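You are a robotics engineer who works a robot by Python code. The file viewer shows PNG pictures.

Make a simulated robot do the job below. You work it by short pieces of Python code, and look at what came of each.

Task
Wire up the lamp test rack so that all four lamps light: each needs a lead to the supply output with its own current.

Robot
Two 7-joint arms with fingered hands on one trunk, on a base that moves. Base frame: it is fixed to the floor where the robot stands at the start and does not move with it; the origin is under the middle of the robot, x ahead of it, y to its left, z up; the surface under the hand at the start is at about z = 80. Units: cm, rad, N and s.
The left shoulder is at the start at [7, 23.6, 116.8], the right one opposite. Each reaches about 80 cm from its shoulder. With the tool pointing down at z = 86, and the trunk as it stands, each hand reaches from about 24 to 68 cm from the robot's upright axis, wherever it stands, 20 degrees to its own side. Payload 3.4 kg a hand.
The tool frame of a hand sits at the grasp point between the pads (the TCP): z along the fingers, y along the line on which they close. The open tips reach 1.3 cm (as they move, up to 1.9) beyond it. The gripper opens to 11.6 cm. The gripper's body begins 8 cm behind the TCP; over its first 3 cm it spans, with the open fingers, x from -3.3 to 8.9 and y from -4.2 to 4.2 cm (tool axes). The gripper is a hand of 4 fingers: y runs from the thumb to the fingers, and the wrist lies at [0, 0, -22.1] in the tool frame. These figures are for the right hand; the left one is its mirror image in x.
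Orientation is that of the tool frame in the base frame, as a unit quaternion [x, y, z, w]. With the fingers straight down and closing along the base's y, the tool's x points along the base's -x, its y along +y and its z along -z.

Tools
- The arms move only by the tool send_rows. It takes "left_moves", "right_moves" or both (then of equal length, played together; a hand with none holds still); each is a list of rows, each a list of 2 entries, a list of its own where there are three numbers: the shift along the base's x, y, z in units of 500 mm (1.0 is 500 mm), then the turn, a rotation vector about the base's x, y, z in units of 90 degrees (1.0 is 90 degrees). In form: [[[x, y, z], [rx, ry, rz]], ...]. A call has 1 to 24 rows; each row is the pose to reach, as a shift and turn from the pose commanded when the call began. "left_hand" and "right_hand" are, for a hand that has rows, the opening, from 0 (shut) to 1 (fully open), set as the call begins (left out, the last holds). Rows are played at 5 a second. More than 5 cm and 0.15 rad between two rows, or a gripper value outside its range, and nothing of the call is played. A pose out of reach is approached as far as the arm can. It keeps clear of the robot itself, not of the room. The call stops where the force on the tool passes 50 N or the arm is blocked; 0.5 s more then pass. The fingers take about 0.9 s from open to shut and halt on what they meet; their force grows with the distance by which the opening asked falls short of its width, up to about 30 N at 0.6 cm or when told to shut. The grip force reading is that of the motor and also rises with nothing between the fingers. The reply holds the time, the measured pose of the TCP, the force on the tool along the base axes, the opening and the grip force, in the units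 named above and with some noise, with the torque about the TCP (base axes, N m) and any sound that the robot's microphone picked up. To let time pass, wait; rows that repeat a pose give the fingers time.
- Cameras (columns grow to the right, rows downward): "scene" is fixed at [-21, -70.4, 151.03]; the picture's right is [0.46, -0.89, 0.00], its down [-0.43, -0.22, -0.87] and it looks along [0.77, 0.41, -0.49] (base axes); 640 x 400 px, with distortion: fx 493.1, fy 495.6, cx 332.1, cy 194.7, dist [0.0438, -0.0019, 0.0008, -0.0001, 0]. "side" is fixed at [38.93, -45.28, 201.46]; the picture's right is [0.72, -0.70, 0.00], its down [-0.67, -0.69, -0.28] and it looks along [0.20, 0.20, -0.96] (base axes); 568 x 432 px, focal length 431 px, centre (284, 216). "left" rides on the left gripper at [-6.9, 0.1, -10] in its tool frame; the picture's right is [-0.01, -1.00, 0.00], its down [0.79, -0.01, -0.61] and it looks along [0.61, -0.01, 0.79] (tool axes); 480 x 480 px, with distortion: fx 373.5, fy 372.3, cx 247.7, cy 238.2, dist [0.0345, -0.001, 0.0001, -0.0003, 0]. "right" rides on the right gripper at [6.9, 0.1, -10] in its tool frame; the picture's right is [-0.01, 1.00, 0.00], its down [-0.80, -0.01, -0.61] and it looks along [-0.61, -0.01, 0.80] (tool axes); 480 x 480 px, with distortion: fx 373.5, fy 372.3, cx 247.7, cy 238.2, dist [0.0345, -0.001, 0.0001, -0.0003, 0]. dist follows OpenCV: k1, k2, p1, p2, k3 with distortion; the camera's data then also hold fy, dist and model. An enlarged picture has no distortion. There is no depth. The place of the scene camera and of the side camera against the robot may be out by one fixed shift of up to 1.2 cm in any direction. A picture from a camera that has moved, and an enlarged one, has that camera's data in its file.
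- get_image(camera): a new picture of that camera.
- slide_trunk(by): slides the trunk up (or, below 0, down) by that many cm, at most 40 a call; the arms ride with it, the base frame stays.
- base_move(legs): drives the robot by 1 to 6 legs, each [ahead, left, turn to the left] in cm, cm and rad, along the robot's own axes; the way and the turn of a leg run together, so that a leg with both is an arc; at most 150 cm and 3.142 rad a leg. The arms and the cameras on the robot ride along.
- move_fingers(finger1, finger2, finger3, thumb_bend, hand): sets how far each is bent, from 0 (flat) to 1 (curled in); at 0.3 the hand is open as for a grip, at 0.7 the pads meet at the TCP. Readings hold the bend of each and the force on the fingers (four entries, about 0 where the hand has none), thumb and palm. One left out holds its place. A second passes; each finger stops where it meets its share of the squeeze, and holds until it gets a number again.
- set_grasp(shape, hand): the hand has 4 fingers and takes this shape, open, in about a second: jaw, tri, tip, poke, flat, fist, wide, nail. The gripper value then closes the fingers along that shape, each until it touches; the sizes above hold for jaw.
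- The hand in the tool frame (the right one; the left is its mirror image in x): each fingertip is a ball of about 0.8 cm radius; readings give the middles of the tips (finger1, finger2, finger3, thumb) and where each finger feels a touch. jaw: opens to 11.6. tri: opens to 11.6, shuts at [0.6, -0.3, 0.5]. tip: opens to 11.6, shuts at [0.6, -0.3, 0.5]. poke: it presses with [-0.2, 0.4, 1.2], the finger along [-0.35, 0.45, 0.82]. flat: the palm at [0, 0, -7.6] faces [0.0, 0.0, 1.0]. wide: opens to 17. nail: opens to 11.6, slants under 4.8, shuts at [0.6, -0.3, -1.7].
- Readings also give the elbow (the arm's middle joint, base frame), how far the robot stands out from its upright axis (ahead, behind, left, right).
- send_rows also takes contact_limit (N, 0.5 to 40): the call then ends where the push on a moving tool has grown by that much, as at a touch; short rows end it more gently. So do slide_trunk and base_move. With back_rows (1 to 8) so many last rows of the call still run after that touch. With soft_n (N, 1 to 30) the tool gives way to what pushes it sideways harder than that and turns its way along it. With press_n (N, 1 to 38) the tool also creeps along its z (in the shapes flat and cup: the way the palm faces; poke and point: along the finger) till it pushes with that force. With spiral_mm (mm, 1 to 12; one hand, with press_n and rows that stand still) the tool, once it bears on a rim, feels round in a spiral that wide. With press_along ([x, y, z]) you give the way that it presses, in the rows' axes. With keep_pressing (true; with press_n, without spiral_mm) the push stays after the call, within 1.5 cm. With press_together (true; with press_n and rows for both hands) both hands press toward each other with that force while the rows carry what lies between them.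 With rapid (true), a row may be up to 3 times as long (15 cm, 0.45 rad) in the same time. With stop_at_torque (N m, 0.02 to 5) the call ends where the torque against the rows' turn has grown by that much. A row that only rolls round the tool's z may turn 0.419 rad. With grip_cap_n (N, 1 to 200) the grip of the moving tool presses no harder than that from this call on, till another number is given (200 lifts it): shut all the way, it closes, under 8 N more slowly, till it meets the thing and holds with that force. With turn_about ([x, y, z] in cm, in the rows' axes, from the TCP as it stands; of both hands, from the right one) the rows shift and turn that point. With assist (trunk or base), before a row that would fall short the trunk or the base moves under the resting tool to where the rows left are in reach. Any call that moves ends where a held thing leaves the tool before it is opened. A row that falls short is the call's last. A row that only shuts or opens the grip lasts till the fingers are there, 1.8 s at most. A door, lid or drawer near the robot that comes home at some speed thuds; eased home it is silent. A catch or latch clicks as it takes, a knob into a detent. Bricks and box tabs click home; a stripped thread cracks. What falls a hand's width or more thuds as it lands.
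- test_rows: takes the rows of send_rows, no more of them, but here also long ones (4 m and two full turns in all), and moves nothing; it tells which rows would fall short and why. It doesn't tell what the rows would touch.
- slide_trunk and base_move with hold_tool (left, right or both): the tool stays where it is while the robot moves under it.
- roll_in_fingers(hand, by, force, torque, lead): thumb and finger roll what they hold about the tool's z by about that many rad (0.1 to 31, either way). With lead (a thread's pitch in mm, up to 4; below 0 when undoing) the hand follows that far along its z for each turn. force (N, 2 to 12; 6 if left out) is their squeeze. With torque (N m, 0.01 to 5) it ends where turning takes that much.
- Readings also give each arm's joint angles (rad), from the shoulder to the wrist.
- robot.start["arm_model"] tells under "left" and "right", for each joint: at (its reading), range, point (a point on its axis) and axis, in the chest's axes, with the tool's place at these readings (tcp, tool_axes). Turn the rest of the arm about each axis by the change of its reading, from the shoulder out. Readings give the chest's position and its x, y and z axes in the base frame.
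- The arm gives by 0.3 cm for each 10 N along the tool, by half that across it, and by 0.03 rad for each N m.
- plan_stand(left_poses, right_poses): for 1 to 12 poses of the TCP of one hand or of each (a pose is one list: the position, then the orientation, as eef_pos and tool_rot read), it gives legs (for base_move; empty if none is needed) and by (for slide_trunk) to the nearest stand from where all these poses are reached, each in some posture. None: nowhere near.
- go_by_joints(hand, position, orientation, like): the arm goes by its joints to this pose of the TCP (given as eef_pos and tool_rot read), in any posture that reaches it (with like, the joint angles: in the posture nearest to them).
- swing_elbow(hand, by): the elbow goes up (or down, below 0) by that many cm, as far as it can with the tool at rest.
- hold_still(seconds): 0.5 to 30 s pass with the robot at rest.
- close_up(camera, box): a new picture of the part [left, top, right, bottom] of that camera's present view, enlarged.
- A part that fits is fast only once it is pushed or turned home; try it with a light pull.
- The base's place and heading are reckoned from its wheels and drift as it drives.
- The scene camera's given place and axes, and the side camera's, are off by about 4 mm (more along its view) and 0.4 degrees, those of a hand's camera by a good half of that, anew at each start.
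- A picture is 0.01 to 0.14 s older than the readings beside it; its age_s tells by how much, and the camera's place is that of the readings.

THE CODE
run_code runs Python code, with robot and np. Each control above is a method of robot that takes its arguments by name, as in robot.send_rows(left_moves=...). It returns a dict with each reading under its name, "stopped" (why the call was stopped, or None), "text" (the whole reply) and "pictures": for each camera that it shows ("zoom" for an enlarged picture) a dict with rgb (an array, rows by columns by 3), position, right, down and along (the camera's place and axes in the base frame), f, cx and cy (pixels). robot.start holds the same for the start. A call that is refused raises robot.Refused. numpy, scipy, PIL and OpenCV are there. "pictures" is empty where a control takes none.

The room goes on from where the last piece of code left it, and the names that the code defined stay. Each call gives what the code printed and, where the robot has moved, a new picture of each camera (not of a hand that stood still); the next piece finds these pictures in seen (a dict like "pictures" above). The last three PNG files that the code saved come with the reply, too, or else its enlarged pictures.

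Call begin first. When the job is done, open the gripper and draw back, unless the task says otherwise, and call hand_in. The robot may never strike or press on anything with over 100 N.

Request:
begin()

```text
The code runs in /workdir/runs/start0.
time_s: 0.0
left_eef_pos: [47.27, -3.94, 114.89]
left_tool_rot: [0.001, 1.0, 0.002, 0.001]
left_ft_force: [0.6, -0.3, 0.3]
left_torque: [-0.01, 0.01, 0.03]
left_grip_width: 11.58
left_finger_force: 0.1
left_shape: jaw
left_bend: [0.3, 0.3, 0.3, 0.3]
left_finger forces: [0.1, 0.0, 0.0, 0.1, 0.1, 0.0]
left_fingertips: [[-1.88, 6.62, 0.58], [1.94, 6.66, 0.5], [1.79, -6.57, 0.52], [-1.94, -6.57, 0.45]]
left_joint angles: [1.908, 0.0, -1.356, 1.068, -1.365, 1.911, -0.431]
left_elbow: [32.68, 20.64, 126.5]
right_eef_pos: [34.22, -33.06, 120.32]
right_tool_rot: [0.001, 1.0, 0.001, 0.0]
right_ft_force: [0.1, -0.7, -0.8]
right_torque: [-0.03, 0.0, -0.02]
right_grip_width: 11.57
right_finger_force: 0.1
right_shape: jaw
right_bend: [0.3, 0.3, 0.3, 0.3]
right_finger forces: [0.1, 0.1, 0.1, 0.0, 0.1, 0.0]
right_fingertips: [[1.96, 6.66, 0.54], [-1.89, 6.55, 0.53], [-1.9, -6.66, 0.46], [1.9, -6.59, 0.52]]
right_joint angles: [0.216, 2.365, 0.218, 1.895, -0.677, 1.688, 1.951]
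right_elbow: [5.47, -42.23, 136.77]
trunk travel left (down, up): [-67.5, 26.5]
robot x, y, heading: [0.03, 0.34, -0.001]
stands out: [56.8, 26.3, 29.1, 50.0]
chest position: [0.26, -0.27, 116.88]
chest axes: [[1.0, 0.0, -0.0023], [0.0, 1.0, 0.0014], [0.0023, -0.0014, 1.0]]
at 0 s; pictures: scene, right, left, side
```

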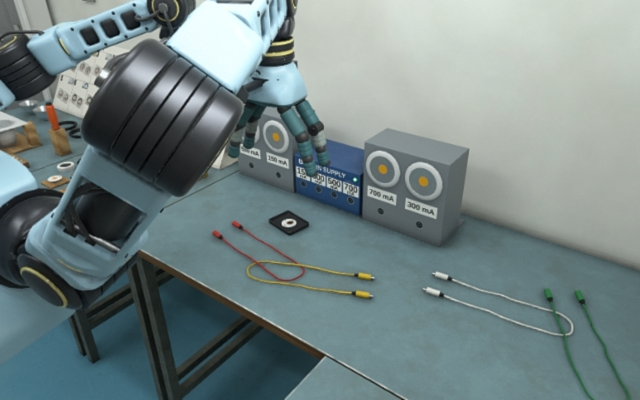

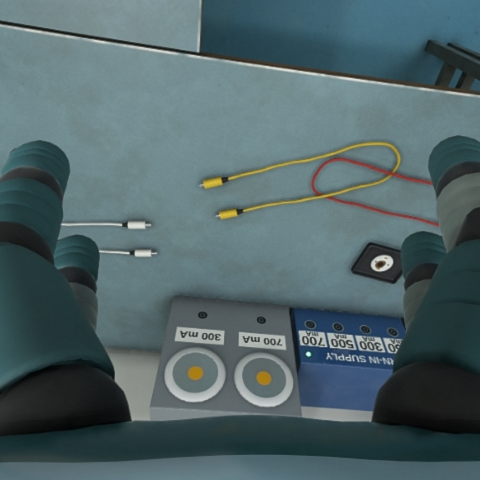

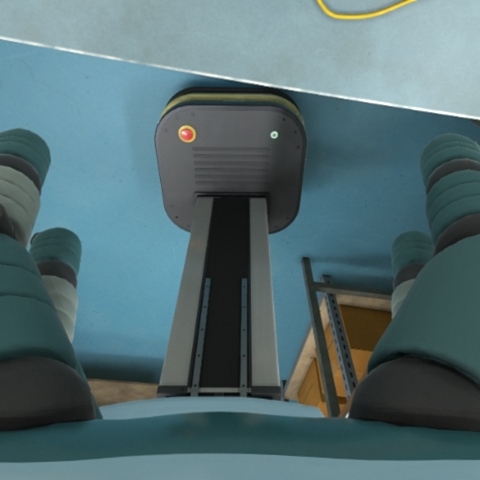

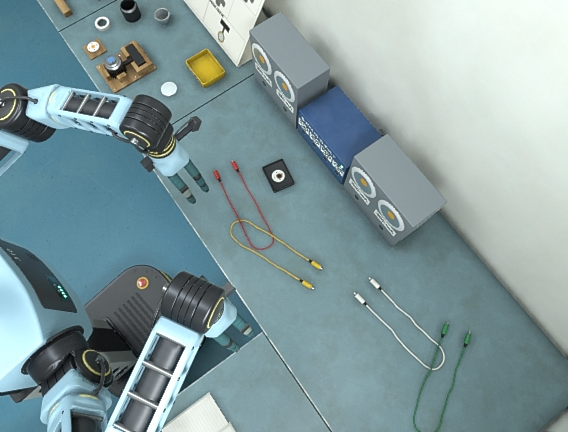

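```python
import json
print(robot.start.keys())
print(robot.start['arm_model'])
for k,v in robot.start['pictures'].items():
    print(k,{kk:vv for kk,vv in v.items() if kk!='rgb'})
from PIL import Image
def cu(cam,box,name=None):
    r=robot.close_up(camera=cam,box=box)
    p=r['pictures']['zoom']
    if name: Image.fromarray(p['rgb']).save(name)
    return p
z1=cu('scene',[230,100,480,256],'a.png')
z2=cu('right',[140,280,420,440],'b.png')
z3=cu('side',[200,140,400,330],'c.png')
print({kk:vv for kk,vv in z1.items() if kk!='rgb'}, z1['rgb'].shape)
```

```text
dict_keys(['stopped', 'text', 'time_s', 'left_eef_pos', 'left_tool_rot', 'left_ft_force', 'left_torque', 'left_grip_width', 'left_finger_force', 'left_shape', 'left_bend', 'left_finger forces', 'left_fingertips', 'left_joint angles', 'left_elbow', 'right_eef_pos', 'right_tool_rot', 'right_ft_force', 'right_torque', 'right_grip_width', 'right_finger_force', 'right_shape', 'right_bend', 'right_finger forces', 'right_fingertips', 'right_joint angles', 'right_elbow', 'trunk travel left (down, up)', 'robot x, y, heading', 'stands out', 'chest position', 'chest axes', 'pictures', 'arm_model'])
{'left': {'at': [1.90834, -0.0007, -1.35682, 1.06744, -1.36502, 1.91148, -0.43057], 'range': [[-1.15192, 2.96706], [-0.40143, 2.56563], [-2.56563, 2.56563], [0.03491, 2.51327], [-2.86234, 2.86234], [-2.00713, 2.00713], [-3.00197, 3.00197]], 'point': [[6.74, 17.08, 0.0], [6.74, 23.77, -0.01], [14.47, 23.77, 2.73], [32.32, 20.96, 9.68], [38.59, 14.0, 13.52], [46.69, -3.67, 20.47], [46.71, -3.68, 14.97]], 'axis': [[0.0, -1.0, 0.0014], [-0.3333, 0.0013, 0.9428], [-0.9428, 0.0002, -0.3333], [0.3255, -0.2136, -0.9211], [-0.3922, 0.8559, -0.3371], [0.9087, 0.4174, 0.0026], [-0.0037, 0.0018, 1.0]], 'slides': [False, False, False, False, False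, False, False], 'tcp': [46.77, -3.71, -1.67], 'tool_axes': [[-1.0, 0.0, -0.0037], [0.0, 1.0, -0.0018], [0.0037, -0.0018, -1.0]]}, 'right': {'at': [0.21694, 2.36475, 0.21834, 1.89543, -0.67736, 1.68738, 1.95215], 'range': [[-1.15192, 2.96706], [-0.40143, 2.56563], [-2.56563, 2.56563], [0.03491, 2.51327], [-2.86234, 2.86234], [-2.00713, 2.00713], [-3.00197, 3.00197]], 'point': [[6.74, -16.76, 0.05], [6.74, -23.45, 0.06], [5.46, -29.19, 5.78], [5.13, -42.15, 20.15], [14.5, -40.32, 23.53], [33.51, -32.68, 25.99], [33.53, -32.69, 20.49]], 'axis': [[0.0, -1.0, 0.0014], [-0.9761, -0.0003, -0.2174], [-0.1551, -0.7, 0.6971], [-0.3602, 0.6971, 0.6199], [0.9213, 0.3701, 0.1192], [-0.3724, 0.9281, -0.003], [0.0037, -0.0017, -1.0]], 'slides': [False, False, False, False, False, False, False], 'tcp': [33.6, -32.72, 3.85], 'tool_axes': [[-1.0, -0.0003, -0.0037], [-0.0003, 1.0, -0.0017], [0.0037, -0.0017, -1.0]]}}
scene {'position': array([-21.  , -70.4 , 151.03]), 'right': array([ 0.4634, -0.8861,  0.    ]), 'down': array([-0.4299, -0.2248, -0.8744]), 'along': array([ 0.7749,  0.4052, -0.4851]), 'f': 493.1, 'cx': 332.1, 'cy': 194.7, 'fy': 495.6, 'dist': array([ 0.0438, -0.0019,  0.0008, -0.0001,  0.    ]), 'model': 'radial', 'age_s': 0.1}
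right {'position': array([ 27.26, -32.96, 130.32]), 'right': array([0.009 , 1.    , 0.0016]), 'down': array([ 0.7959, -0.0082,  0.6055]), 'along': array([ 0.6055, -0.0042, -0.7959]), 'f': 373.5, 'cx': 247.7, 'cy': 238.2, 'fy': 372.3, 'dist': array([ 0.0345, -0.001 ,  0.0001, -0.0003,  0.    ]), 'model': 'radial', 'age_s': 0.046}
left {'position': array([ 54.34,  -3.96, 124.93]), 'right': array([ 0.0077, -1.    ,  0.0013]), 'down': array([-0.7943, -0.0053,  0.6074]), 'along': array([-0.6074, -0.0057, -0.7944]), 'f': 373.5, 'cx': 247.7, 'cy': 238.2, 'fy': 372.3, 'dist': array([ 0.0345, -0.001 ,  0.0001, -0.0003,  0.    ]), 'model': 'radial', 'age_s': 0.03}
side {'position': array([ 38.93, -45.28, 201.46]), 'right': array([ 0.7182, -0.6959,  0.    ]), 'down': array([-0.6674, -0.6887, -0.2833]), 'along': array([ 0.1971,  0.2034, -0.959 ]), 'f': 430.9, 'cx': 284.0, 'cy': 216.0, 'age_s': 0.062}
{'position': array([-21.  , -70.4 , 151.03]), 'right': array([ 0.4634, -0.8861,  0.    ]), 'down': array([-0.4299, -0.2248, -0.8744]), 'along': array([ 0.7749,  0.4052, -0.4851]), 'f': 1261.9, 'cx': 261.7, 'cy': 240.8, 'age_s': 0.1} (397, 640, 3)
at 0 s; pictures: a.png, b.png, c.png
```

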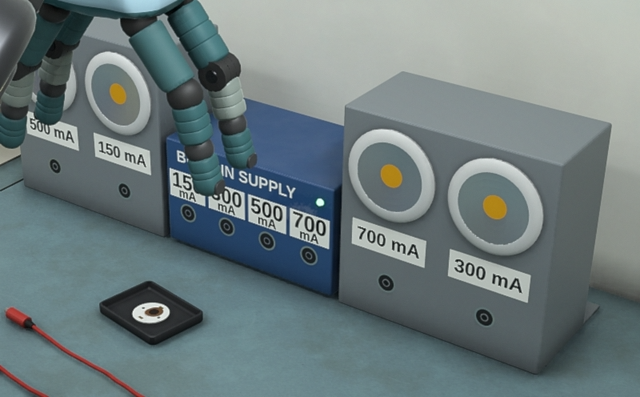

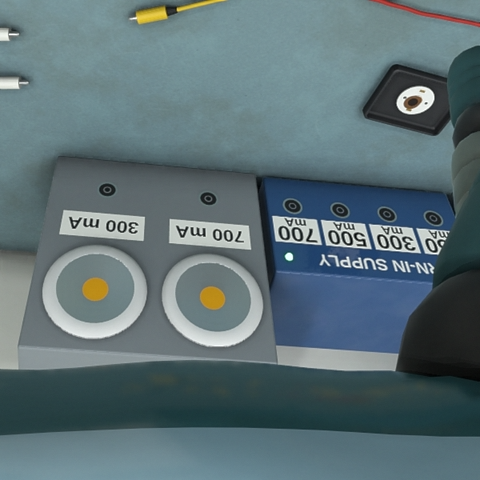

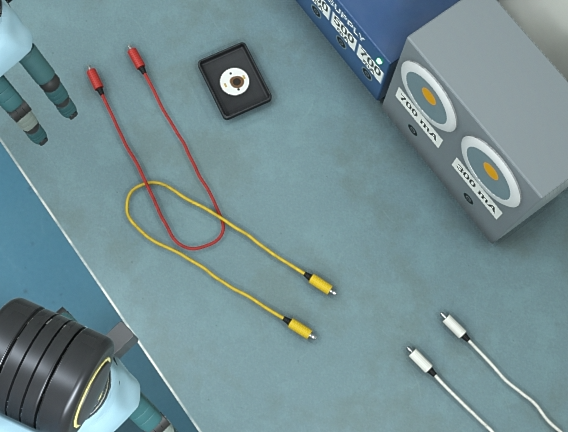

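```python
import cv2
from scipy.spatial.transform import Rotation as Rot
np.set_printoptions(precision=2,suppress=True,linewidth=150)
def ray(p,u,v):
    fx=p['f'];fy=p.get('fy',fx)
    if 'dist' in p:
        K=np.array([[fx,0,p['cx']],[0,fy,p['cy']],[0,0,1.]])
        x,y=cv2.undistortPoints(np.array([[[u,v]]],float),K,np.array(p['dist'],float))[0,0]
    else:
        x=(u-p['cx'])/fx;y=(v-p['cy'])/fy
    d=np.array(p['along'])+x*np.array(p['right'])+y*np.array(p['down'])
    return np.array(p['position'],float),d/np.linalg.norm(d)
def onz(p,u,v,z):
    o,d=ray(p,u,v);return o+d*(z-o[2])/d[2]
def onplane(p,u,v,p0,n):
    o,d=ray(p,u,v);return o+d*np.dot(np.array(p0)-o,n)/np.dot(d,n)
def tri(*obs):
    A=np.zeros((3,3));b=np.zeros(3);rs=[]
    for p,u,v in obs:
        o,d=ray(p,u,v);M=np.eye(3)-np.outer(d,d);A+=M;b+=M@o;rs.append((o,M))
    x=np.linalg.solve(A,b)
    return x,[round(float(np.linalg.norm(M@(x-o))),2) for o,M in rs]
def proj(p,X):
    d=np.array(X,float)-np.array(p['position']);z=d@np.array(p['along'])
    x=d@np.array(p['right'])/z;y=d@np.array(p['down'])/z
    if 'dist' in p:
        k1,k2,p1,p2,k3=p['dist'];r2=x*x+y*y;s=1+k1*r2+k2*r2*r2
        x,y=x*s+2*p1*x*y+p2*(r2+2*x*x),y*s+p1*(r2+2*y*y)+2*p2*x*y
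    return np.array([p['f']*x+p['cx'],p.get('fy',p['f'])*y+p['cy']])
S0=robot.start['pictures']
print('sock 700R',tri((z1,386,283),(z2,208,198),(z3,413,130)))
print('sock 300R',tri((z1,484,317),(z2,107,190),(z3,468,198)))
print('sup700',tri((z1,309,256),(z2,292,206),(z3,368,73)))
print('sup500',tri((z1,267,241),(z2,340,210),(z3,342,43)))
print('sup300',tri((z1,226,227),(z2,387,214)))
print('sup150',tri((z1,188,214),(z2,433,218)))
print('yellow plug A',tri((S0['scene'],365,276),(S0['right'],228,214),(z3,321,284)))
print('yellow plug B',tri((S0['scene'],363,294),(S0['right'],212,183),(z3,300,329)))
print('white plug A',tri((S0['scene'],441,276),(S0['right'],143,253),(z3,454,325)))
print('white plug B',tri((S0['scene'],433,292),(S0['right'],137,225),(z3,420,361)))
print('red',tri((S0['scene'],237,226),(z3,136,60)),tri((S0['scene'],217,235),(z3,95,80)))
print('green',tri((S0['scene'],548,295),(S0['side'],446,329)),tri((S0['scene'],580,297),(S0['side'],467,338)))
z4=cu('side',[330,250,568,432],'a.png')
z5=cu('side',[230,10,400,180],'b.png')
z6=cu('right',[190,160,270,240],'c.png')
```

```text
sock 700R (array([ 81.49, -30.92,  85.04]), [0.51, 0.64, 0.2])
sock 300R (array([ 79.95, -41.69,  85.08]), [0.48, 0.58, 0.14])
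sup700 (array([ 82.96, -21.68,  84.99]), [0.51, 0.65, 0.21])
sup500 (array([ 83.48, -16.46,  85.17]), [0.53, 0.66, 0.23])
sup300 (array([ 80.26, -12.91,  87.88]), [0.35, 0.35])
sup150 (array([80.17, -8.4 , 88.42]), [0.29, 0.29])
yellow plug A (array([ 59.96, -36.33,  81.58]), [0.22, 0.35, 0.19])
yellow plug B (array([ 54.22, -38.45,  81.71]), [0.14, 0.23, 0.15])
white plug A (array([ 68.14, -51.2 ,  81.23]), [0.32, 0.43, 0.16])
white plug B (array([ 62.07, -51.21,  81.27]), [0.28, 0.36, 0.17])
red (array([63.73,  1.69, 81.56]), [0.13, 0.13]) (array([57.89,  3.35, 81.7 ]), [0.21, 0.21])
green (array([ 72.85, -72.97,  81.42]), [0.05, 0.05]) (array([ 75.14, -78.65,  81.46]), [0.2, 0.2])
at 0 s; pictures: a.png, b.png, c.png
```

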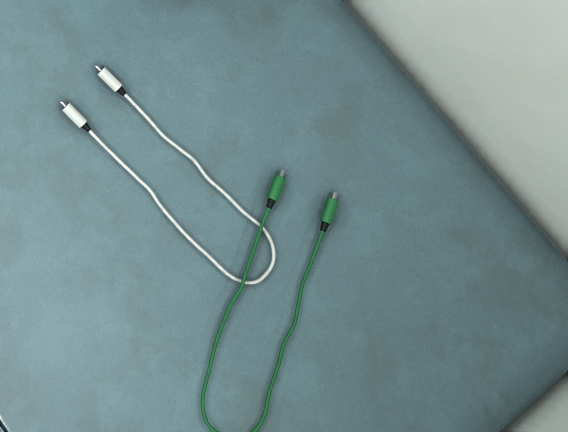

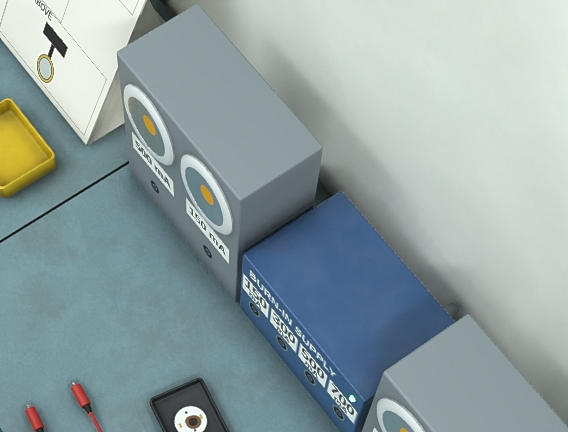

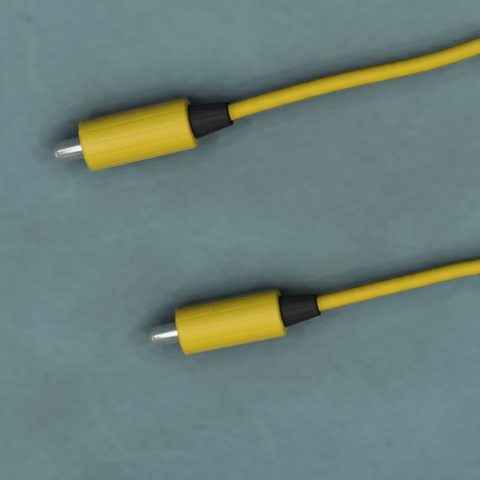

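```python
import time
sd=S0['side'];sc=S0['scene']
for uv in [(160,180),(265,333),(330,430),(175,397),(175,122),(250,75),(440,208),(565,358)]:
    print(uv,onz(sd,*uv,80.8))
print('right cam edge',onz(S0['right'],199,52,80.5),onz(S0['right'],470,95,80.5),onz(S0['right'],5,24,80.5),onz(S0['right'],201,2,80.5))
print('L sockets',tri((z1,55,166),(z5,155,187)),tri((z1,124,190),(z5,207,252)),tri((z1,188,214),(z5,255,310)),tri((z1,226,227),(z5,282,343)),tri((z1,267,241),(z5,310,377)),tri((z1,309,256),(z5,339,411)))
imgs=[]
for sh in ['tri','tip','nail']:
    r=robot.set_grasp(shape=sh,hand='right')
    print(sh,'open',r['right_fingertips'],r['right_grip_width'],r['right_bend'])
    for g in [0.35,0.11]:
        r=robot.send_rows(right_moves=[[[0,0,0],[0,0,0]]]*5,right_hand=g)
        print(sh,g,r['right_fingertips'],r['right_grip_width'],r['right_bend'])
    a=robot.get_image(camera='right')['pictures']['right']['rgb']
    b=cu('scene',[220,50,380,210])['rgb']
    imgs.append(np.vstack([a,cv2.resize(b,(480,480))]))
Image.fromarray(np.hstack(imgs)).save('a.png')
print(r['text'])
```

```text
(160, 180) [44.89 14.22 80.8 ]
(265, 333) [ 37.09 -39.8   80.8 ]
(330, 430) [ 32.6  -68.64  80.8 ]
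(175, 397) [  9.28 -35.19  80.8 ]
(175, 122) [60.58 25.95 80.8 ]
(250, 75) [88.91 22.09 80.8 ]
(440, 208) [ 98.33 -49.8   80.8 ]
(565, 358) [  90.01 -100.01   80.8 ]
right cam edge [ 36.79 -38.84  80.5 ] [42.31 -4.51 80.5 ] [ 33.95 -60.72  80.5 ] [ 31.77 -38.14  80.5 ]
L sockets (array([87.77, 14.04, 86.  ]), [0.15, 0.15]) (array([86.11,  3.26, 86.07]), [0.11, 0.11]) (array([84.94, -5.96, 85.77]), [0.15, 0.15]) (array([ 84.2 , -11.16,  85.79]), [0.13, 0.13]) (array([ 83.51, -16.46,  85.76]), [0.07, 0.07]) (array([ 82.96, -21.67,  85.58]), [0.04, 0.04])
tri open [[1.96, 6.66, 0.54], [-1.89, 6.55, 0.53], [-1.9, -6.66, 0.46], [1.9, -6.59, 0.52]] 11.57 [0.3, 0.3, 0.3, 0.3]
tri 0.35 [[1.91, 2.77, 0.46], [-1.97, 2.81, 0.39], [-1.87, -2.85, 0.46], [1.94, -2.73, 0.43]] 3.88 [0.56, 0.56, 0.56, 0.56]
tri 0.11 [[2.0, 1.38, 0.56], [-1.9, 1.38, 0.45], [-1.95, -1.37, 0.39], [1.93, -1.43, 0.56]] 1.23 [0.66, 0.66, 0.66, 0.66]
tip open [[1.93, 6.46, 0.51], [-1.91, 6.39, 0.57], [-1.92, -6.44, 0.52], [1.85, -6.52, 0.56]] 11.56 [0.31, 0.31, 0.31, 0.3]
tip 0.35 [[1.92, 2.85, 0.59], [-1.93, 2.79, 0.41], [-1.93, -2.81, 0.47], [1.88, -2.77, 0.51]] 3.95 [0.56, 0.56, 0.56, 0.56]
tip 0.11 [[1.89, 1.41, 0.51], [-1.88, 1.41, 0.44], [-1.9, -1.35, 0.57], [1.9, -1.38, 0.42]] 1.29 [0.66, 0.66, 0.66, 0.65]
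nail open [[1.88, 6.5, 0.46], [-1.97, 6.39, 0.58], [-1.91, -6.44, 0.52], [1.91, -6.53, 0.47]] 11.43 [0.31, 0.31, 0.31, 0.31]
nail 0.35 [[1.96, 2.59, -1.6], [-1.83, 2.64, -1.63], [-1.96, -2.7, -1.6], [1.9, -2.57, -1.51]] 4.06 [0.6, 0.6, 0.6, 0.48]
nail 0.11 [[1.91, 1.42, -1.74], [-1.93, 1.32, -1.76], [-1.95, -1.43, -1.82], [1.88, -1.4, -1.74]] 1.25 [0.71, 0.71, 0.71, 0.48]
time_s: 15.9
left_eef_pos: [47.22, -3.93, 114.93]
left_tool_rot: [0.001, 1.0, 0.002, 0.0]
left_ft_force: [-0.5, -0.2, -0.3]
left_mean force: [0.02, 0.09, 0.03]
left_torque: [0.0, -0.01, 0.01]
left_grip_width: 11.58
left_finger_force: 0.1
left_shape: jaw
left_bend: [0.3, 0.3, 0.3, 0.3]
left_finger forces: [0.1, 0.0, 0.1, 0.1, 0.0, 0.1]
left_fingertips: [[-1.88, 6.62, 0.58], [1.94, 6.66, 0.5], [1.79, -6.57, 0.52], [-1.94, -6.57, 0.45]]
left_joint angles: [1.909, -0.002, -1.356, 1.066, -1.363, 1.913, -0.429]
left_elbow: [32.68, 20.64, 126.5]
right_eef_pos: [34.03, -32.87, 120.5]
right_tool_rot: [0.001, 1.0, 0.001, -0.001]
right_ft_force: [-0.6, -0.7, -0.5]
right_mean force: [-0.03, -0.06, 0.06]
right_torque: [0.01, 0.0, -0.03]
right_grip_width: 1.25
right_finger_force: 0.1
right_shape: nail
right_bend: [0.71, 0.71, 0.71, 0.48]
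right_finger forces: [0.0, 0.1, 0.1, 0.1, 0.0, 0.0]
right_fingertips: [[1.91, 1.42, -1.74], [-1.93, 1.32, -1.76], [-1.95, -1.43, -1.82], [1.88, -1.4, -1.74]]
right_joint angles: [0.222, 2.365, 0.218, 1.899, -0.674, 1.689, 1.955]
right_elbow: [5.47, -42.23, 136.77]
right joints allow a turn about the tool's z of: [1.047, -5.236]
trunk travel left (down, up): [-67.5, 26.5]
robot x, y, heading: [0.03, 0.34, -0.001]
stands out: [56.8, 26.3, 29.1, 50.0]
chest position: [0.26, -0.27, 116.88]
chest axes: [[1.0, 0.0, -0.0023], [0.0, 1.0, 0.0014], [0.0023, -0.0014, 1.0]]
at 16 s; pictures: scene, right, side, a.png
```

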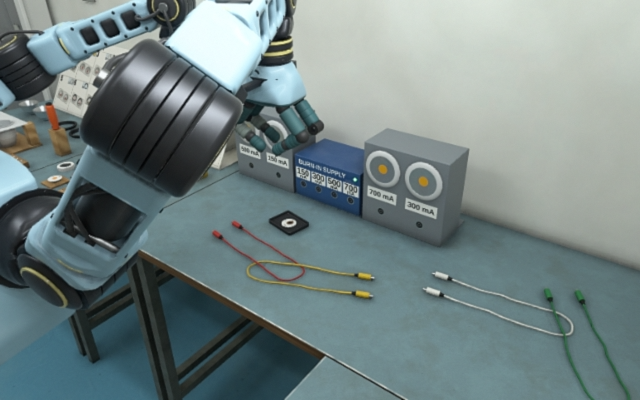

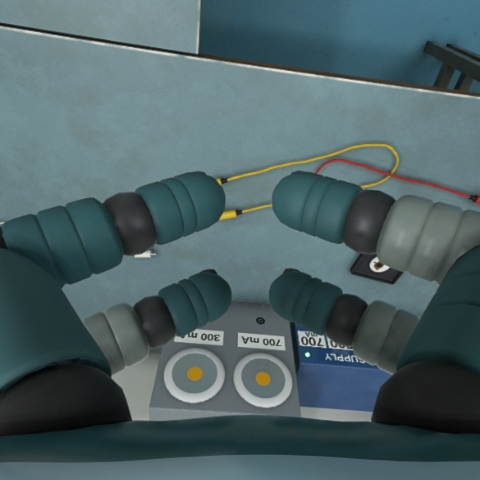

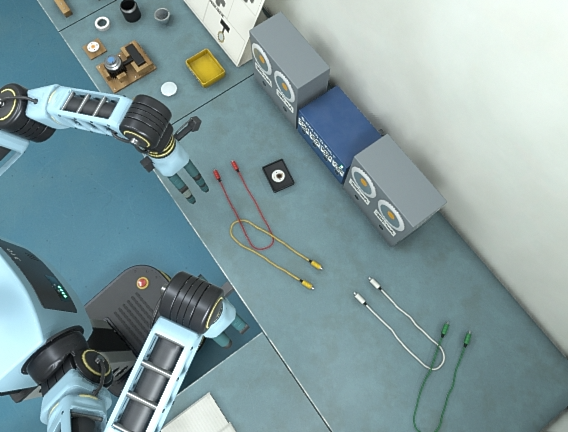

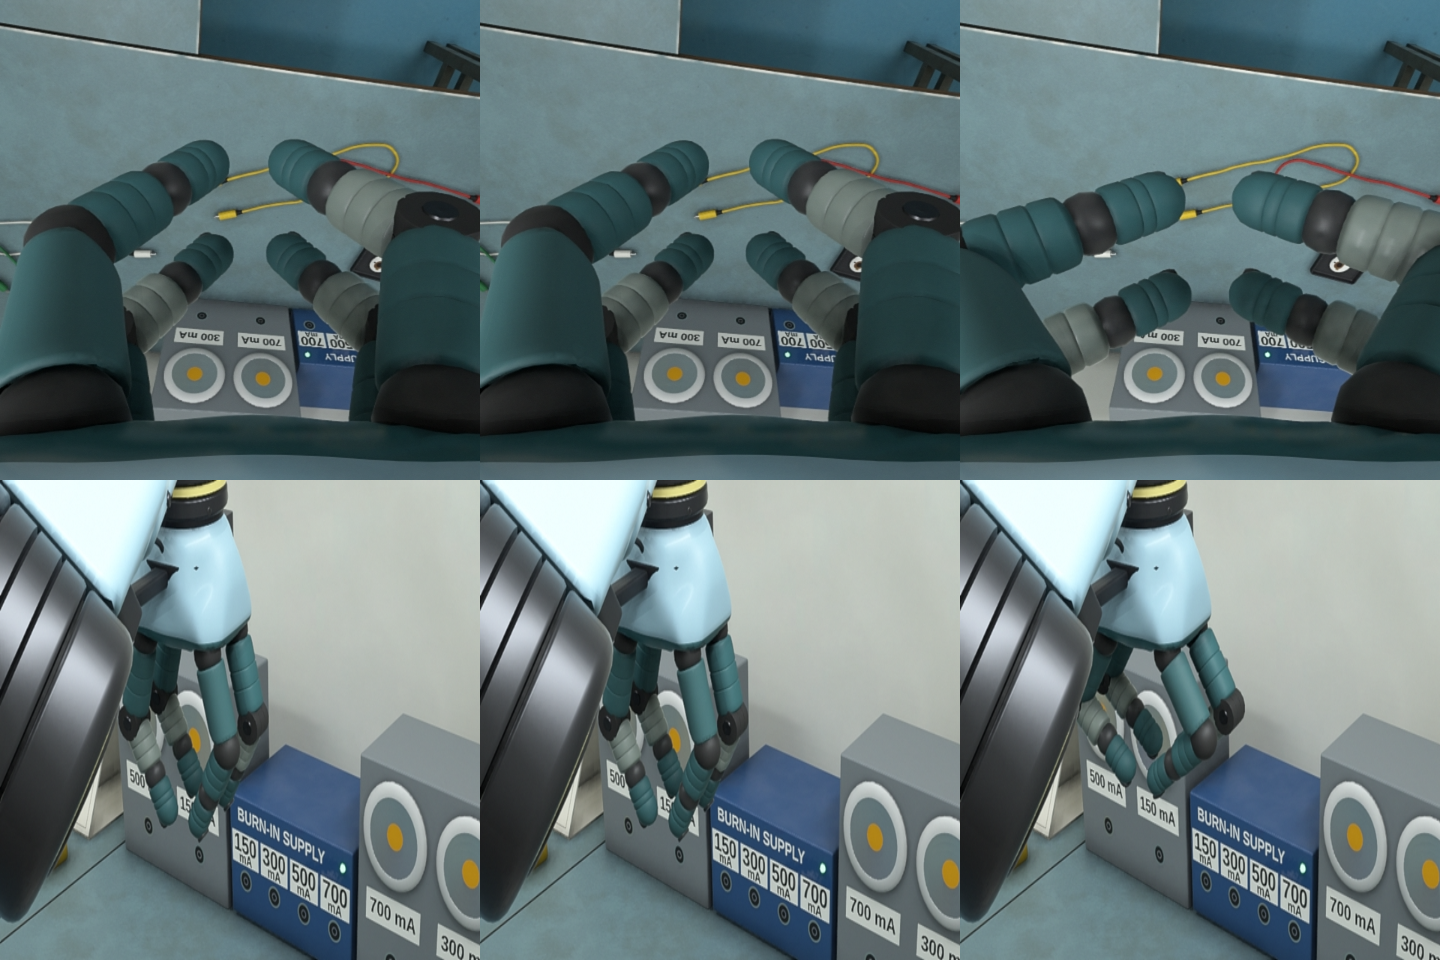

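```python
r=robot.set_grasp(shape='jaw',hand='right')
for b in [0.0,0.1,0.2,0.3,0.4,0.5,0.6,0.65,0.7,0.8]:
    r=robot.move_fingers(finger2=b,finger3=b,finger1=0.0,thumb_bend=0.0,hand='right')
    print(b,r['right_fingertips'],r['right_grip_width'],r['right_bend'],r['right_finger forces'])
r=robot.move_fingers(finger2=0.65,finger3=0.65,hand='right')
z=cu('scene',[220,50,380,210],'a.png')
z=cu('side',[220,200,290,270],'b.png')
print(r['text'])
```

```text
0.0 [[1.93, 9.24, -1.05], [-1.91, 9.16, -1.1], [-1.87, -9.27, -1.12], [1.88, -9.09, -1.12]] 16.91 [0.0, 0.0, 0.0, 0.0] [0.0, 0.0, 0.0, 0.0, 0.0, 0.0]
0.1 [[1.93, 9.24, -1.05], [-1.92, 8.51, -0.54], [-1.93, -8.55, -0.52], [1.88, -9.09, -1.12]] 16.96 [0.0, 0.09, 0.09, 0.0] [0.0, 0.0, 0.0, 0.1, 0.0, 0.0]
0.2 [[1.93, 9.24, -1.05], [-1.92, 7.46, 0.05], [-1.91, -7.5, 0.19], [1.88, -9.09, -1.12]] 16.96 [0.0, 0.2, 0.2, 0.0] [0.0, 0.0, 0.1, 0.1, 0.0, 0.0]
0.3 [[1.93, 9.24, -1.05], [-1.93, 6.62, 0.45], [-1.9, -6.56, 0.44], [1.88, -9.09, -1.12]] 16.96 [0.0, 0.3, 0.3, 0.0] [0.1, 0.0, 0.1, 0.0, 0.0, 0.0]
0.4 [[1.93, 9.24, -1.05], [-1.86, 5.27, 0.48], [-1.88, -5.23, 0.42], [1.88, -9.09, -1.12]] 16.96 [0.0, 0.39, 0.39, 0.0] [0.0, 0.0, 0.1, 0.0, 0.0, 0.0]
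0.5 [[1.93, 9.24, -1.05], [-1.91, 3.84, 0.52], [-1.89, -3.78, 0.51], [1.88, -9.09, -1.12]] 16.96 [0.0, 0.5, 0.5, 0.0] [0.1, 0.0, 0.0, 0.0, 0.0, 0.1]
0.6 [[1.93, 9.24, -1.05], [-1.94, 2.31, 0.45], [-1.94, -2.3, 0.48], [1.88, -9.09, -1.12]] 16.96 [0.0, 0.6, 0.6, 0.0] [0.1, 0.1, 0.0, 0.1, 0.1, 0.1]
0.65 [[1.93, 9.24, -1.05], [-1.89, 1.6, 0.47], [-1.85, -1.61, 0.46], [1.88, -9.09, -1.12]] 16.96 [0.0, 0.65, 0.65, 0.0] [0.1, 0.1, 0.0, 0.0, 0.1, 0.0]
0.7 [[1.93, 9.24, -1.05], [-1.83, 0.8, 0.5], [-1.91, -0.81, 0.5], [1.88, -9.09, -1.12]] 16.96 [0.0, 0.7, 0.7, 0.0] [0.0, 0.0, 0.0, 0.0, 0.1, 0.0]
0.8 [[1.93, 9.24, -1.05], [-1.88, 0.59, 0.23], [-1.92, -0.65, 0.19], [1.88, -9.09, -1.12]] 16.96 [0.0, 0.72, 0.72, 0.0] [0.1, 0.1, 0.0, 0.1, 0.1, 0.1]
time_s: 27.9
left_eef_pos: [47.22, -3.93, 114.94]
left_tool_rot: [0.001, 1.0, 0.002, 0.0]
left_ft_force: [0.8, 0.2, 0.0]
left_mean force: [-0.1, 0.01, -0.04]
left_torque: [0.03, -0.01, 0.02]
left_grip_width: 11.58
left_finger_force: 0.0
left_shape: jaw
left_bend: [0.3, 0.3, 0.3, 0.3]
left_finger forces: [0.0, 0.1, 0.0, 0.1, 0.1, 0.0]
left_fingertips: [[-1.88, 6.62, 0.58], [1.94, 6.66, 0.5], [1.79, -6.57, 0.52], [-1.94, -6.57, 0.45]]
left_joint angles: [1.909, -0.002, -1.356, 1.066, -1.363, 1.913, -0.429]
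left_elbow: [32.68, 20.64, 126.5]
right_eef_pos: [34.03, -32.87, 120.5]
right_tool_rot: [0.001, 1.0, 0.001, -0.001]
right_ft_force: [-0.1, 0.3, -0.7]
right_mean force: [0.19, 0.27, 0.25]
right_torque: [0.01, -0.02, 0.0]
right_grip_width: 16.96
right_finger_force: 0.0
right_shape: fingers
right_bend: [0.0, 0.65, 0.65, 0.0]
right_finger forces: [0.0, 0.1, 0.0, 0.0, 0.0, 0.0]
right_fingertips: [[1.93, 9.24, -1.05], [-1.85, 1.55, 0.53], [-1.92, -1.4, 0.42], [1.88, -9.09, -1.12]]
right_joint angles: [0.222, 2.365, 0.218, 1.899, -0.674, 1.689, 1.955]
right_elbow: [5.47, -42.23, 136.77]
trunk travel left (down, up): [-67.5, 26.5]
robot x, y, heading: [0.03, 0.34, -0.001]
stands out: [56.8, 26.3, 29.1, 50.0]
chest position: [0.26, -0.27, 116.88]
chest axes: [[1.0, 0.0, -0.0023], [0.0, 1.0, 0.0014], [0.0023, -0.0014, 1.0]]
at 28 s; pictures: scene, right, side, a.png, b.png
```

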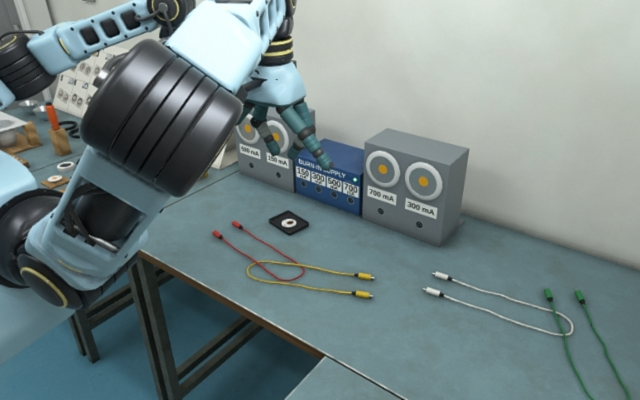

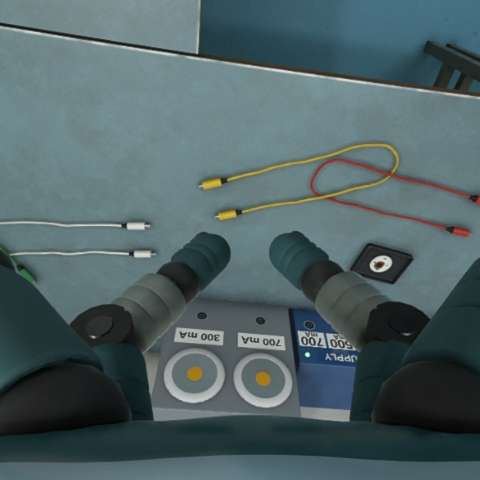

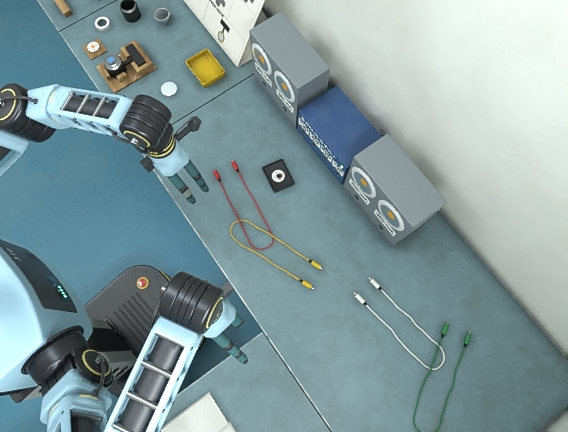

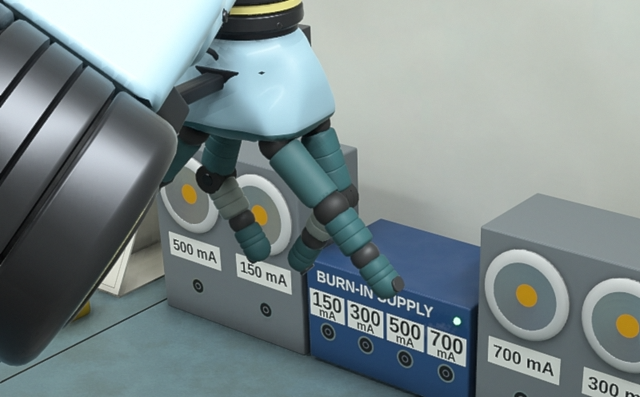

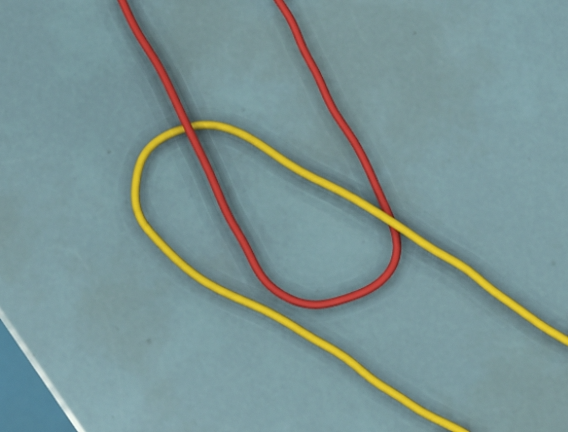

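```python
TH=np.radians(-8.2)
U=np.array([np.cos(TH),np.sin(TH),0]);V=np.array([-np.sin(TH),np.cos(TH),0]);Z=np.array([0,0,1.])
def W(p): p=np.array(p,float);return np.array([p@U,p@V,p[2]])
def B(u,v,z): return u*U+v*V+z*Z
last=r
def pose(h,rr=None):
    rr=rr or last
    return np.array(rr[h+'_eef_pos'],float),Rot.from_quat(rr[h+'_tool_rot'])
def call(fn,**k):
    global last
    rr=getattr(robot,fn)(**k)
    if 'right_eef_pos' in rr: last=rr
    if rr.get('stopped'): print('STOPPED',fn,rr['stopped'])
    return rr
def mkrows(p0,R0,p1,R1,step=3.0,astep=0.1,n=None):
    dp=np.array(p1)-p0;rv=(R1*R0.inv()).as_rotvec()
    if n is None: n=max(1,int(np.ceil(max(np.linalg.norm(dp)/step,np.linalg.norm(rv)/astep))))
    return [[list(map(float,dp*i/n/50)),list(map(float,rv*i/n/(np.pi/2)))] for i in range(1,n+1)]
def move(h,p1,R1=None,step=3.0,astep=0.1,**k):
    while True:
        p0,R0=pose(h)
        Rt=R0 if R1 is None else R1
        rows=mkrows(p0,R0,p1,Rt,step,astep)
        rr=call('send_rows',**{h+'_moves':rows[:24]},**k)
        if len(rows)<=24 or rr.get('stopped'): break
        if np.linalg.norm(pose(h)[0]-p0)<0.3 and (pose(h)[1]*R0.inv()).magnitude()<0.05: break
    p,R=pose(h)
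    e=np.linalg.norm(p-p1);ea=(R*Rt.inv()).magnitude()
    if e>0.4 or ea>0.03: print('off by',round(e,2),round(ea,3))
    return rr
def test(h,p1,R1):
    p0,R0=pose(h)
    return robot.test_rows(**{h+'_moves':mkrows(p0,R0,p1,R1,n=8)})['text']
def Rh(h,yaw,t):
    # yaw: plug heading in the base frame (rad); t: fingers lean forward (rad); camera behind
    f=np.array([np.cos(yaw),np.sin(yaw),0])
    z=f*np.sin(t)-Z*np.cos(t); x=-(f*np.cos(t)+Z*np.sin(t))
    if h=='left': x=-x
    return Rot.from_matrix(np.column_stack([x,np.cross(z,x),z]))
PT={'right':np.array([-1.9,0,0.5]),'left':np.array([1.9,0,0.5])}
def tcp_for(h,P,R): return np.array(P)-R.apply(PT[h])
def pinch(h): p,R=pose(h);return p+R.apply(PT[h])
L=S0['left']
for uv in [(155,130),(305,130),(230,90),(160,215),(303,215)]: print('base',uv,onz(L,*uv,25),onz(L,*uv,0))
print('leg foot',W(onz(L,308,259,0)),W(onz(L,330,410,0)))
print('scene leg',W(onz(sc,140,262,76)),W(onz(sc,92,360,0)))
def plen(p,pts,z=81.2):
    P=np.array([onz(p,*q,z) for q in pts]);return np.linalg.norm(np.diff(P,axis=0),axis=1).sum()
print('red',plen(z3,[(95,80),(150,188),(172,238),(195,250),(220,240),(222,215),(190,150),(136,60)]))
print('yellow',plen(z3,[(321,284),(265,246),(155,182),(135,188),(127,210),(150,240),(205,270),(300,329)]))
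print('white',plen(z4,[(110,78),(200,170),(265,228),(273,260),(255,282),(225,272),(150,190),(75,115)]))
print('green pts',[W(onz(z4,*q,81.2)) for q in [(278,185),(245,283),(205,390),(225,435),(270,390),(330,208)]])
a=cu('scene',[0,230,330,400],'a.png')
b=cu('left',[280,220,440,420],'b.png')
c=cu('side',[60,230,330,432],'c.png')
```

```text
base (155, 130) [15.25 21.04 25.  ] [ 5.47 27.29  0.  ]
base (305, 130) [ 15.59 -20.14  25.  ] [  5.9  -24.19   0.  ]
base (230, 90) [26.02  0.24 25.  ] [18.94  1.29  0.  ]
base (160, 215) [-12.86  23.52  25.  ] [-29.67  30.39   0.  ]
base (303, 215) [-12.53 -22.37  25.  ] [-29.26 -26.98   0.  ]
leg foot [-47.53 -38.62   0.  ] [-169.92  -83.9     0.  ]
scene leg [42.78 25.26 76.  ] [47.83 85.24  0.  ]
red 57.79660327499573
yellow 57.0344079530675
white 57.04586765604397
green pts [array([ 82.75, -61.7 ,  81.2 ]), array([ 72.7 , -67.42,  81.2 ]), array([ 61.96, -73.1 ,  81.2 ]), array([ 60.79, -77.7 ,  81.2 ]), array([ 67.64, -77.21,  81.2 ]), array([ 85.82, -67.03,  81.2 ])]
at 28 s; pictures: a.png, b.png, c.png
```

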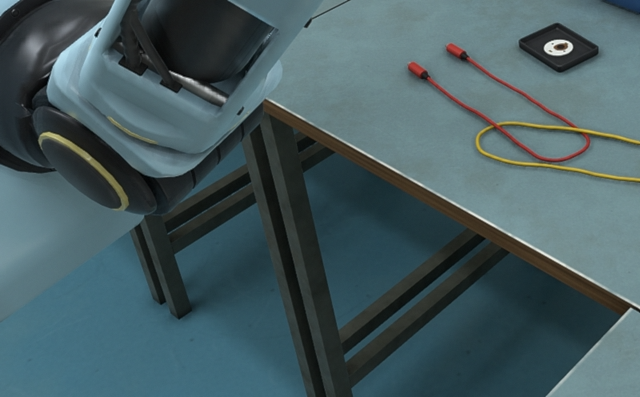

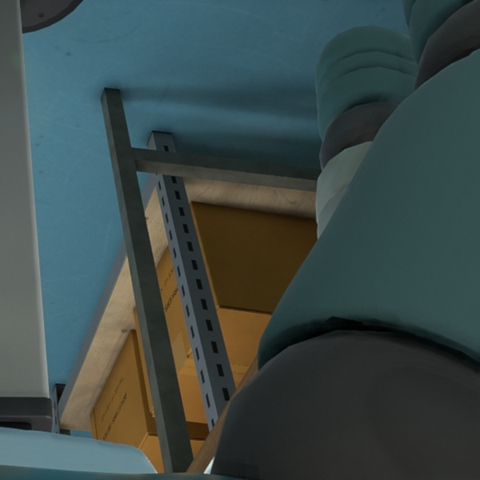

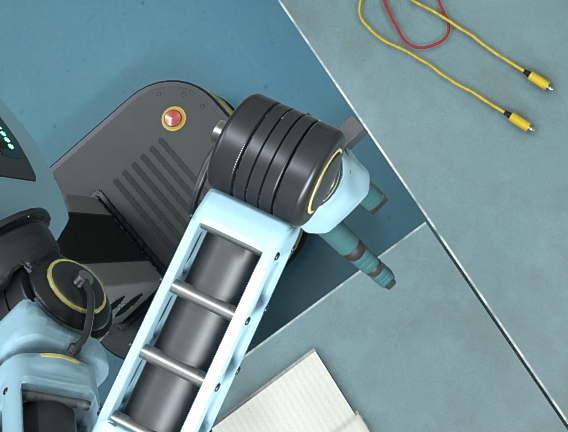

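```python
r=call('base_move',legs=[[0,0,float(TH)],[24,-3,0]])
print(r['text'])
```

```text
time_s: 31.0
left_eef_pos: [70.01, -17.49, 114.8]
left_tool_rot: [0.073, 0.997, 0.001, -0.002]
left_ft_force: [0.0, 0.6, -0.6]
left_torque: [0.02, 0.02, -0.02]
left_grip_width: 11.58
left_finger_force: 0.2
left_shape: jaw
left_bend: [0.3, 0.3, 0.3, 0.3]
left_finger forces: [0.1, 0.0, 0.0, 0.1, 0.0, 0.0]
left_fingertips: [[-1.88, 6.62, 0.58], [1.94, 6.66, 0.5], [1.79, -6.57, 0.52], [-1.94, -6.57, 0.45]]
left_joint angles: [1.908, -0.002, -1.358, 1.065, -1.365, 1.913, -0.431]
left_elbow: [59.09, 9.16, 126.45]
right_eef_pos: [52.75, -44.23, 120.5]
right_tool_rot: [0.073, 0.997, 0.002, -0.001]
right_ft_force: [-0.7, 0.2, -1.3]
right_torque: [-0.04, -0.01, 0.0]
right_grip_width: 16.96
right_finger_force: 0.0
right_shape: fingers
right_bend: [0.0, 0.65, 0.65, 0.0]
right_finger forces: [0.0, 0.1, 0.0, 0.0, 0.0, 0.0]
right_fingertips: [[1.93, 9.24, -1.05], [-1.85, 1.55, 0.53], [-1.92, -1.4, 0.42], [1.88, -9.09, -1.12]]
right_joint angles: [0.22, 2.365, 0.22, 1.897, -0.674, 1.689, 1.955]
right_elbow: [22.95, -48.99, 137.05]
trunk travel left (down, up): [-67.5, 26.5]
robot x, y, heading: [23.65, -6.63, -0.147]
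stands out: [57.0, 26.3, 29.1, 50.0]
chest position: [24.12, -6.76, 116.91]
chest axes: [[0.9892, -0.1463, -0.0033], [0.1463, 0.9892, 0.0014], [0.003, -0.0019, 1.0]]
at 31 s; pictures: scene, right, left, side
```

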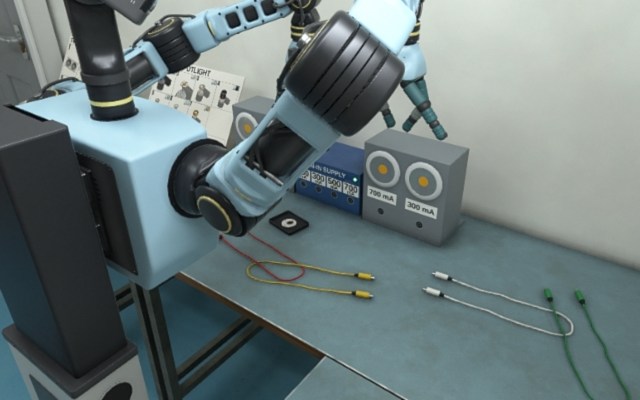

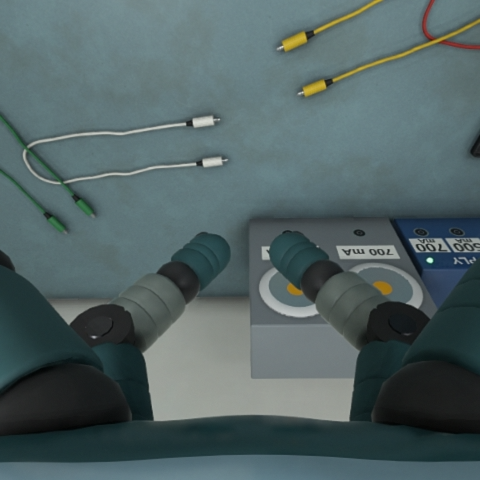

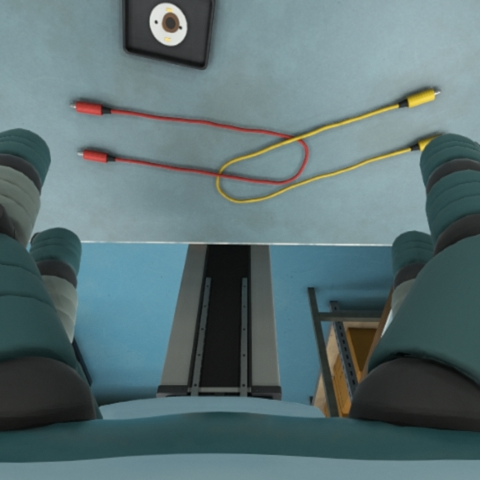

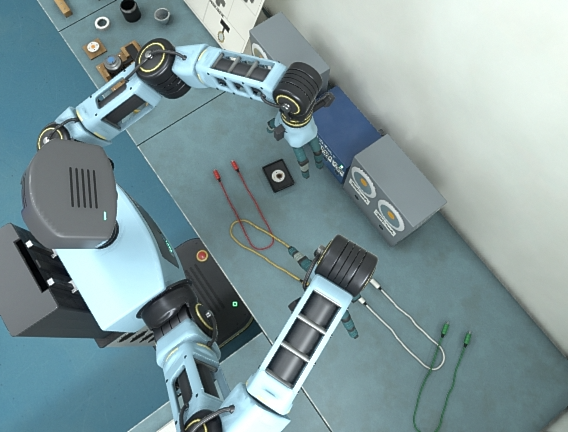

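```python
from scipy.optimize import least_squares
AM=robot.start['arm_model']
def fk(h,q,rr=None,full=False):
    rr=rr or last
    m=AM[h];R=np.eye(3);t=np.zeros(3);pts=[]
    for i in range(7):
        a=np.array(m['axis'][i]);a=a/np.linalg.norm(a);p=np.array(m['point'][i])
        pts.append(R@p+t)
        Ri=cv2.Rodrigues(a*(q[i]-m['at'][i]))[0]
        t=t+R@(p-Ri@p);R=R@Ri
    C=np.array(rr['chest axes']).T;c=np.array(rr['chest position'])
    P=C@(R@np.array(m['tcp'])+t)+c;Rm=C@R@np.array(m['tool_axes']).T
    if full: return P,Rot.from_matrix(Rm),[C@p+c for p in pts]
    return P,Rot.from_matrix(Rm)
for h in ['left','right']:
    P,R=fk(h,last[h+'_joint angles']);print(P,last[h+'_eef_pos'],(R*pose(h)[1].inv()).magnitude())
def ik(h,P,R,q0,wq=0.02):
    rg=np.array(AM[h]['range']);mid=rg.mean(1);hw=(rg[:,1]-rg[:,0])/2
    def f(q):
        p,r_=fk(h,q);return np.r_[p-P,30*(r_*R.inv()).as_rotvec(),wq*(q-q0),0.15*((q-mid)/hw)**5]
    s=least_squares(f,np.clip(q0,rg[:,0]+.06,rg[:,1]-.06),bounds=(rg[:,0]+.05,rg[:,1]-.05))
    return s.x,np.linalg.norm(s.fun[:6])
T15=np.radians(15)
q=np.array(last['right_joint angles'])
for nm,u,v,z,yw in [('R300',83.3,-29.8,85.3,0),('S700',83.3,-9.6,85.3,0),('S300',83.3,1,85.3,0),('yelA',64.6,-27.4,81.3,-75),('whiteA',74.8,-41,81.3,90),('whiteB',68.8,-41.8,81.3,90),('greenA',82.6,-61.8,81.3,36),('greenB',85.6,-67.1,81.3,36),('gcable',62,-73,81.3,0),('red',62.9,10.8,81.3,85)]:
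    R=Rh('right',TH+np.radians(yw),T15);P=tcp_for('right',B(u,v,z),R)
    qq,e=ik('right',P,R,np.array([1.0,0.8,0.5,1.2,-0.6,1.2,1.0]));print(nm,qq,round(e,2),W(fk('right',qq,full=True)[2][3]))
for nm,u,v,z,yw in [('L500',83.3,26.4,85.3,0),('L150',83.3,15.5,85.3,0),('S500',83.3,-4.3,85.3,0),('red',62.9,10.8,81.3,85),('park',55,32,105,0)]:
    R=Rh('left',TH+np.radians(yw),T15);P=tcp_for('left',B(u,v,z),R)
    qq,e=ik('left',P,R,np.array([1.0,0.8,-0.5,1.2,-0.6,1.2,2.0]));print(nm,qq,round(e,2),W(fk('left',qq,full=True)[2][3]))
```

```text
[ 69.85 -17.25 115.04] [70.01, -17.49, 114.8] 0.0030739907489585818
[ 52.5  -43.93 120.68] [52.75, -44.23, 120.5] 0.004170124265499672
R300 [ 1.13  0.86 -1.28  1.54 -2.01  1.3   2.24] 0.0 [ 49.76 -45.77 109.23]
S700 [ 1.19  0.34 -1.36  1.37 -2.16  1.43  2.57] 0.0 [ 56.49 -33.33 107.58]
S300 [ 1.27 -0.02 -1.45  1.03 -2.12  1.39  2.63] 0.0 [ 57.66 -23.52 109.13]
yelA [ 0.03  0.36 -0.09  2.07 -2.81  1.96  2.95] 9.39 [ 35.13 -35.99  91.29]
whiteA [ 0.99  1.06 -1.17  1.22 -1.52  1.35  0.06] 0.0 [ 45.05 -49.4  109.31]
whiteB [ 0.67  1.26 -0.9   1.51 -1.54  1.31  0.12] 0.0 [ 39.28 -52.12 109.83]
greenA [ 1.17  0.78 -0.89  0.2  -1.76  1.24  0.25] 2.9 [ 51.54 -44.37 110.38]
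greenB [ 1.15  0.79 -0.64  0.2  -1.99  1.2   0.22] 7.54 [ 51.1  -44.96 110.68]
gcable [-0.31  1.34  0.17  0.99 -1.5   1.11  0.88] 0.0 [ 32.26 -53.45 110.5 ]
red [ 1.2   0.1  -1.64  1.56 -1.94  1.21  1.58] 0.0 [ 57.06 -26.63 106.82]
L500 [ 1.21  0.94 -1.39  1.54 -1.93  1.24  2.2 ] 0.0 [ 49.1   40.88 110.87]
L150 [ 1.21  0.7  -1.39  1.54 -2.04  1.33  2.43] 0.0 [ 53.12  35.92 109.33]
S500 [ 1.25  0.11 -1.43  1.16 -2.13  1.4   2.63] 0.0 [ 57.91  20.45 108.71]
red [ 1.69  0.39 -2.52  1.21 -0.62  0.94  2.95] 24.4 [ 57.71  29.28 117.66]
park [ 2.08  1.91 -1.56  2.46 -1.38  1.81  2.15] 2.58 [ 26.09  47.23 113.77]
at 31 s; pictures: none, as the robot has not moved
```

```python
def gj(h,P,R,like=None):
    k=dict(hand=h,position=list(map(float,P)),orientation=list(map(float,R.as_quat())))
    if like is not None: k['like']=list(map(float,like))
    return call('go_by_joints',**k)
def goP(h,u,v,z,yw=0,t=15,**k):
    R=Rh(h,TH+np.radians(yw),np.radians(t));return move(h,tcp_for(h,B(u,v,z),R),R,**k)
def stat(h):
    print(h,'P',W(pinch(h)),'q',last[h+'_joint angles'],'F',last[h+'_ft_force'],'elbow',W(last[h+'_elbow']),'chest z',last['chest position'][2])
call('move_fingers',hand='left',finger1=0.0,thumb_bend=0.0,finger2=0.55,finger3=0.55)
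print(last['left_fingertips'])
R=Rh('left',TH,T15);P=tcp_for('left',B(68,30,110),R)
qq,e=ik('left',P,R,np.array([1.5,1.0,-1.4,1.7,-1.8,1.5,2.2]));print(qq,e)
gj('left',P,R,qq);stat('left')
R=Rh('right',TH,T15);P=tcp_for('right',B(70,-30,102),R)
qq,e=ik('right',P,R,np.array([1.2,1.2,-1.2,1.8,-1.8,1.4,2.2]));print(qq,e,W(fk('right',qq,full=True)[2][3]))
gj('right',P,R,qq);stat('right')
call('move_fingers',hand='right',finger2=0.55,finger3=0.55)
```

```text
[[-1.92, 9.25, -1.25], [1.97, 3.01, 0.49], [1.86, -2.93, 0.41], [-1.86, -9.18, -1.04]]
[ 2.15  1.42 -1.68  2.1  -1.43  1.72  2.26] 0.0005597618917548904
left P [ 68.    30.16 110.04] q [2.093, 1.429, -1.621, 2.11, -1.433, 1.731, 2.267] F [0.3, 0.1, 0.0] elbow [ 37.24  46.89 120.3 ] chest z 116.85
[ 1.82  1.28 -1.62  2.18 -1.61  1.52  2.47] 0.0005964012792300255 [ 41.62 -52.04 119.44]
right P [ 70.   -30.1  101.91] q [1.6, 1.285, -1.415, 2.201, -1.662, 1.553, 2.477] F [0.4, -0.7, 1.2] elbow [ 41.57 -52.22 119.01] chest z 117.99
at 40 s; pictures: scene, right, left, side
```

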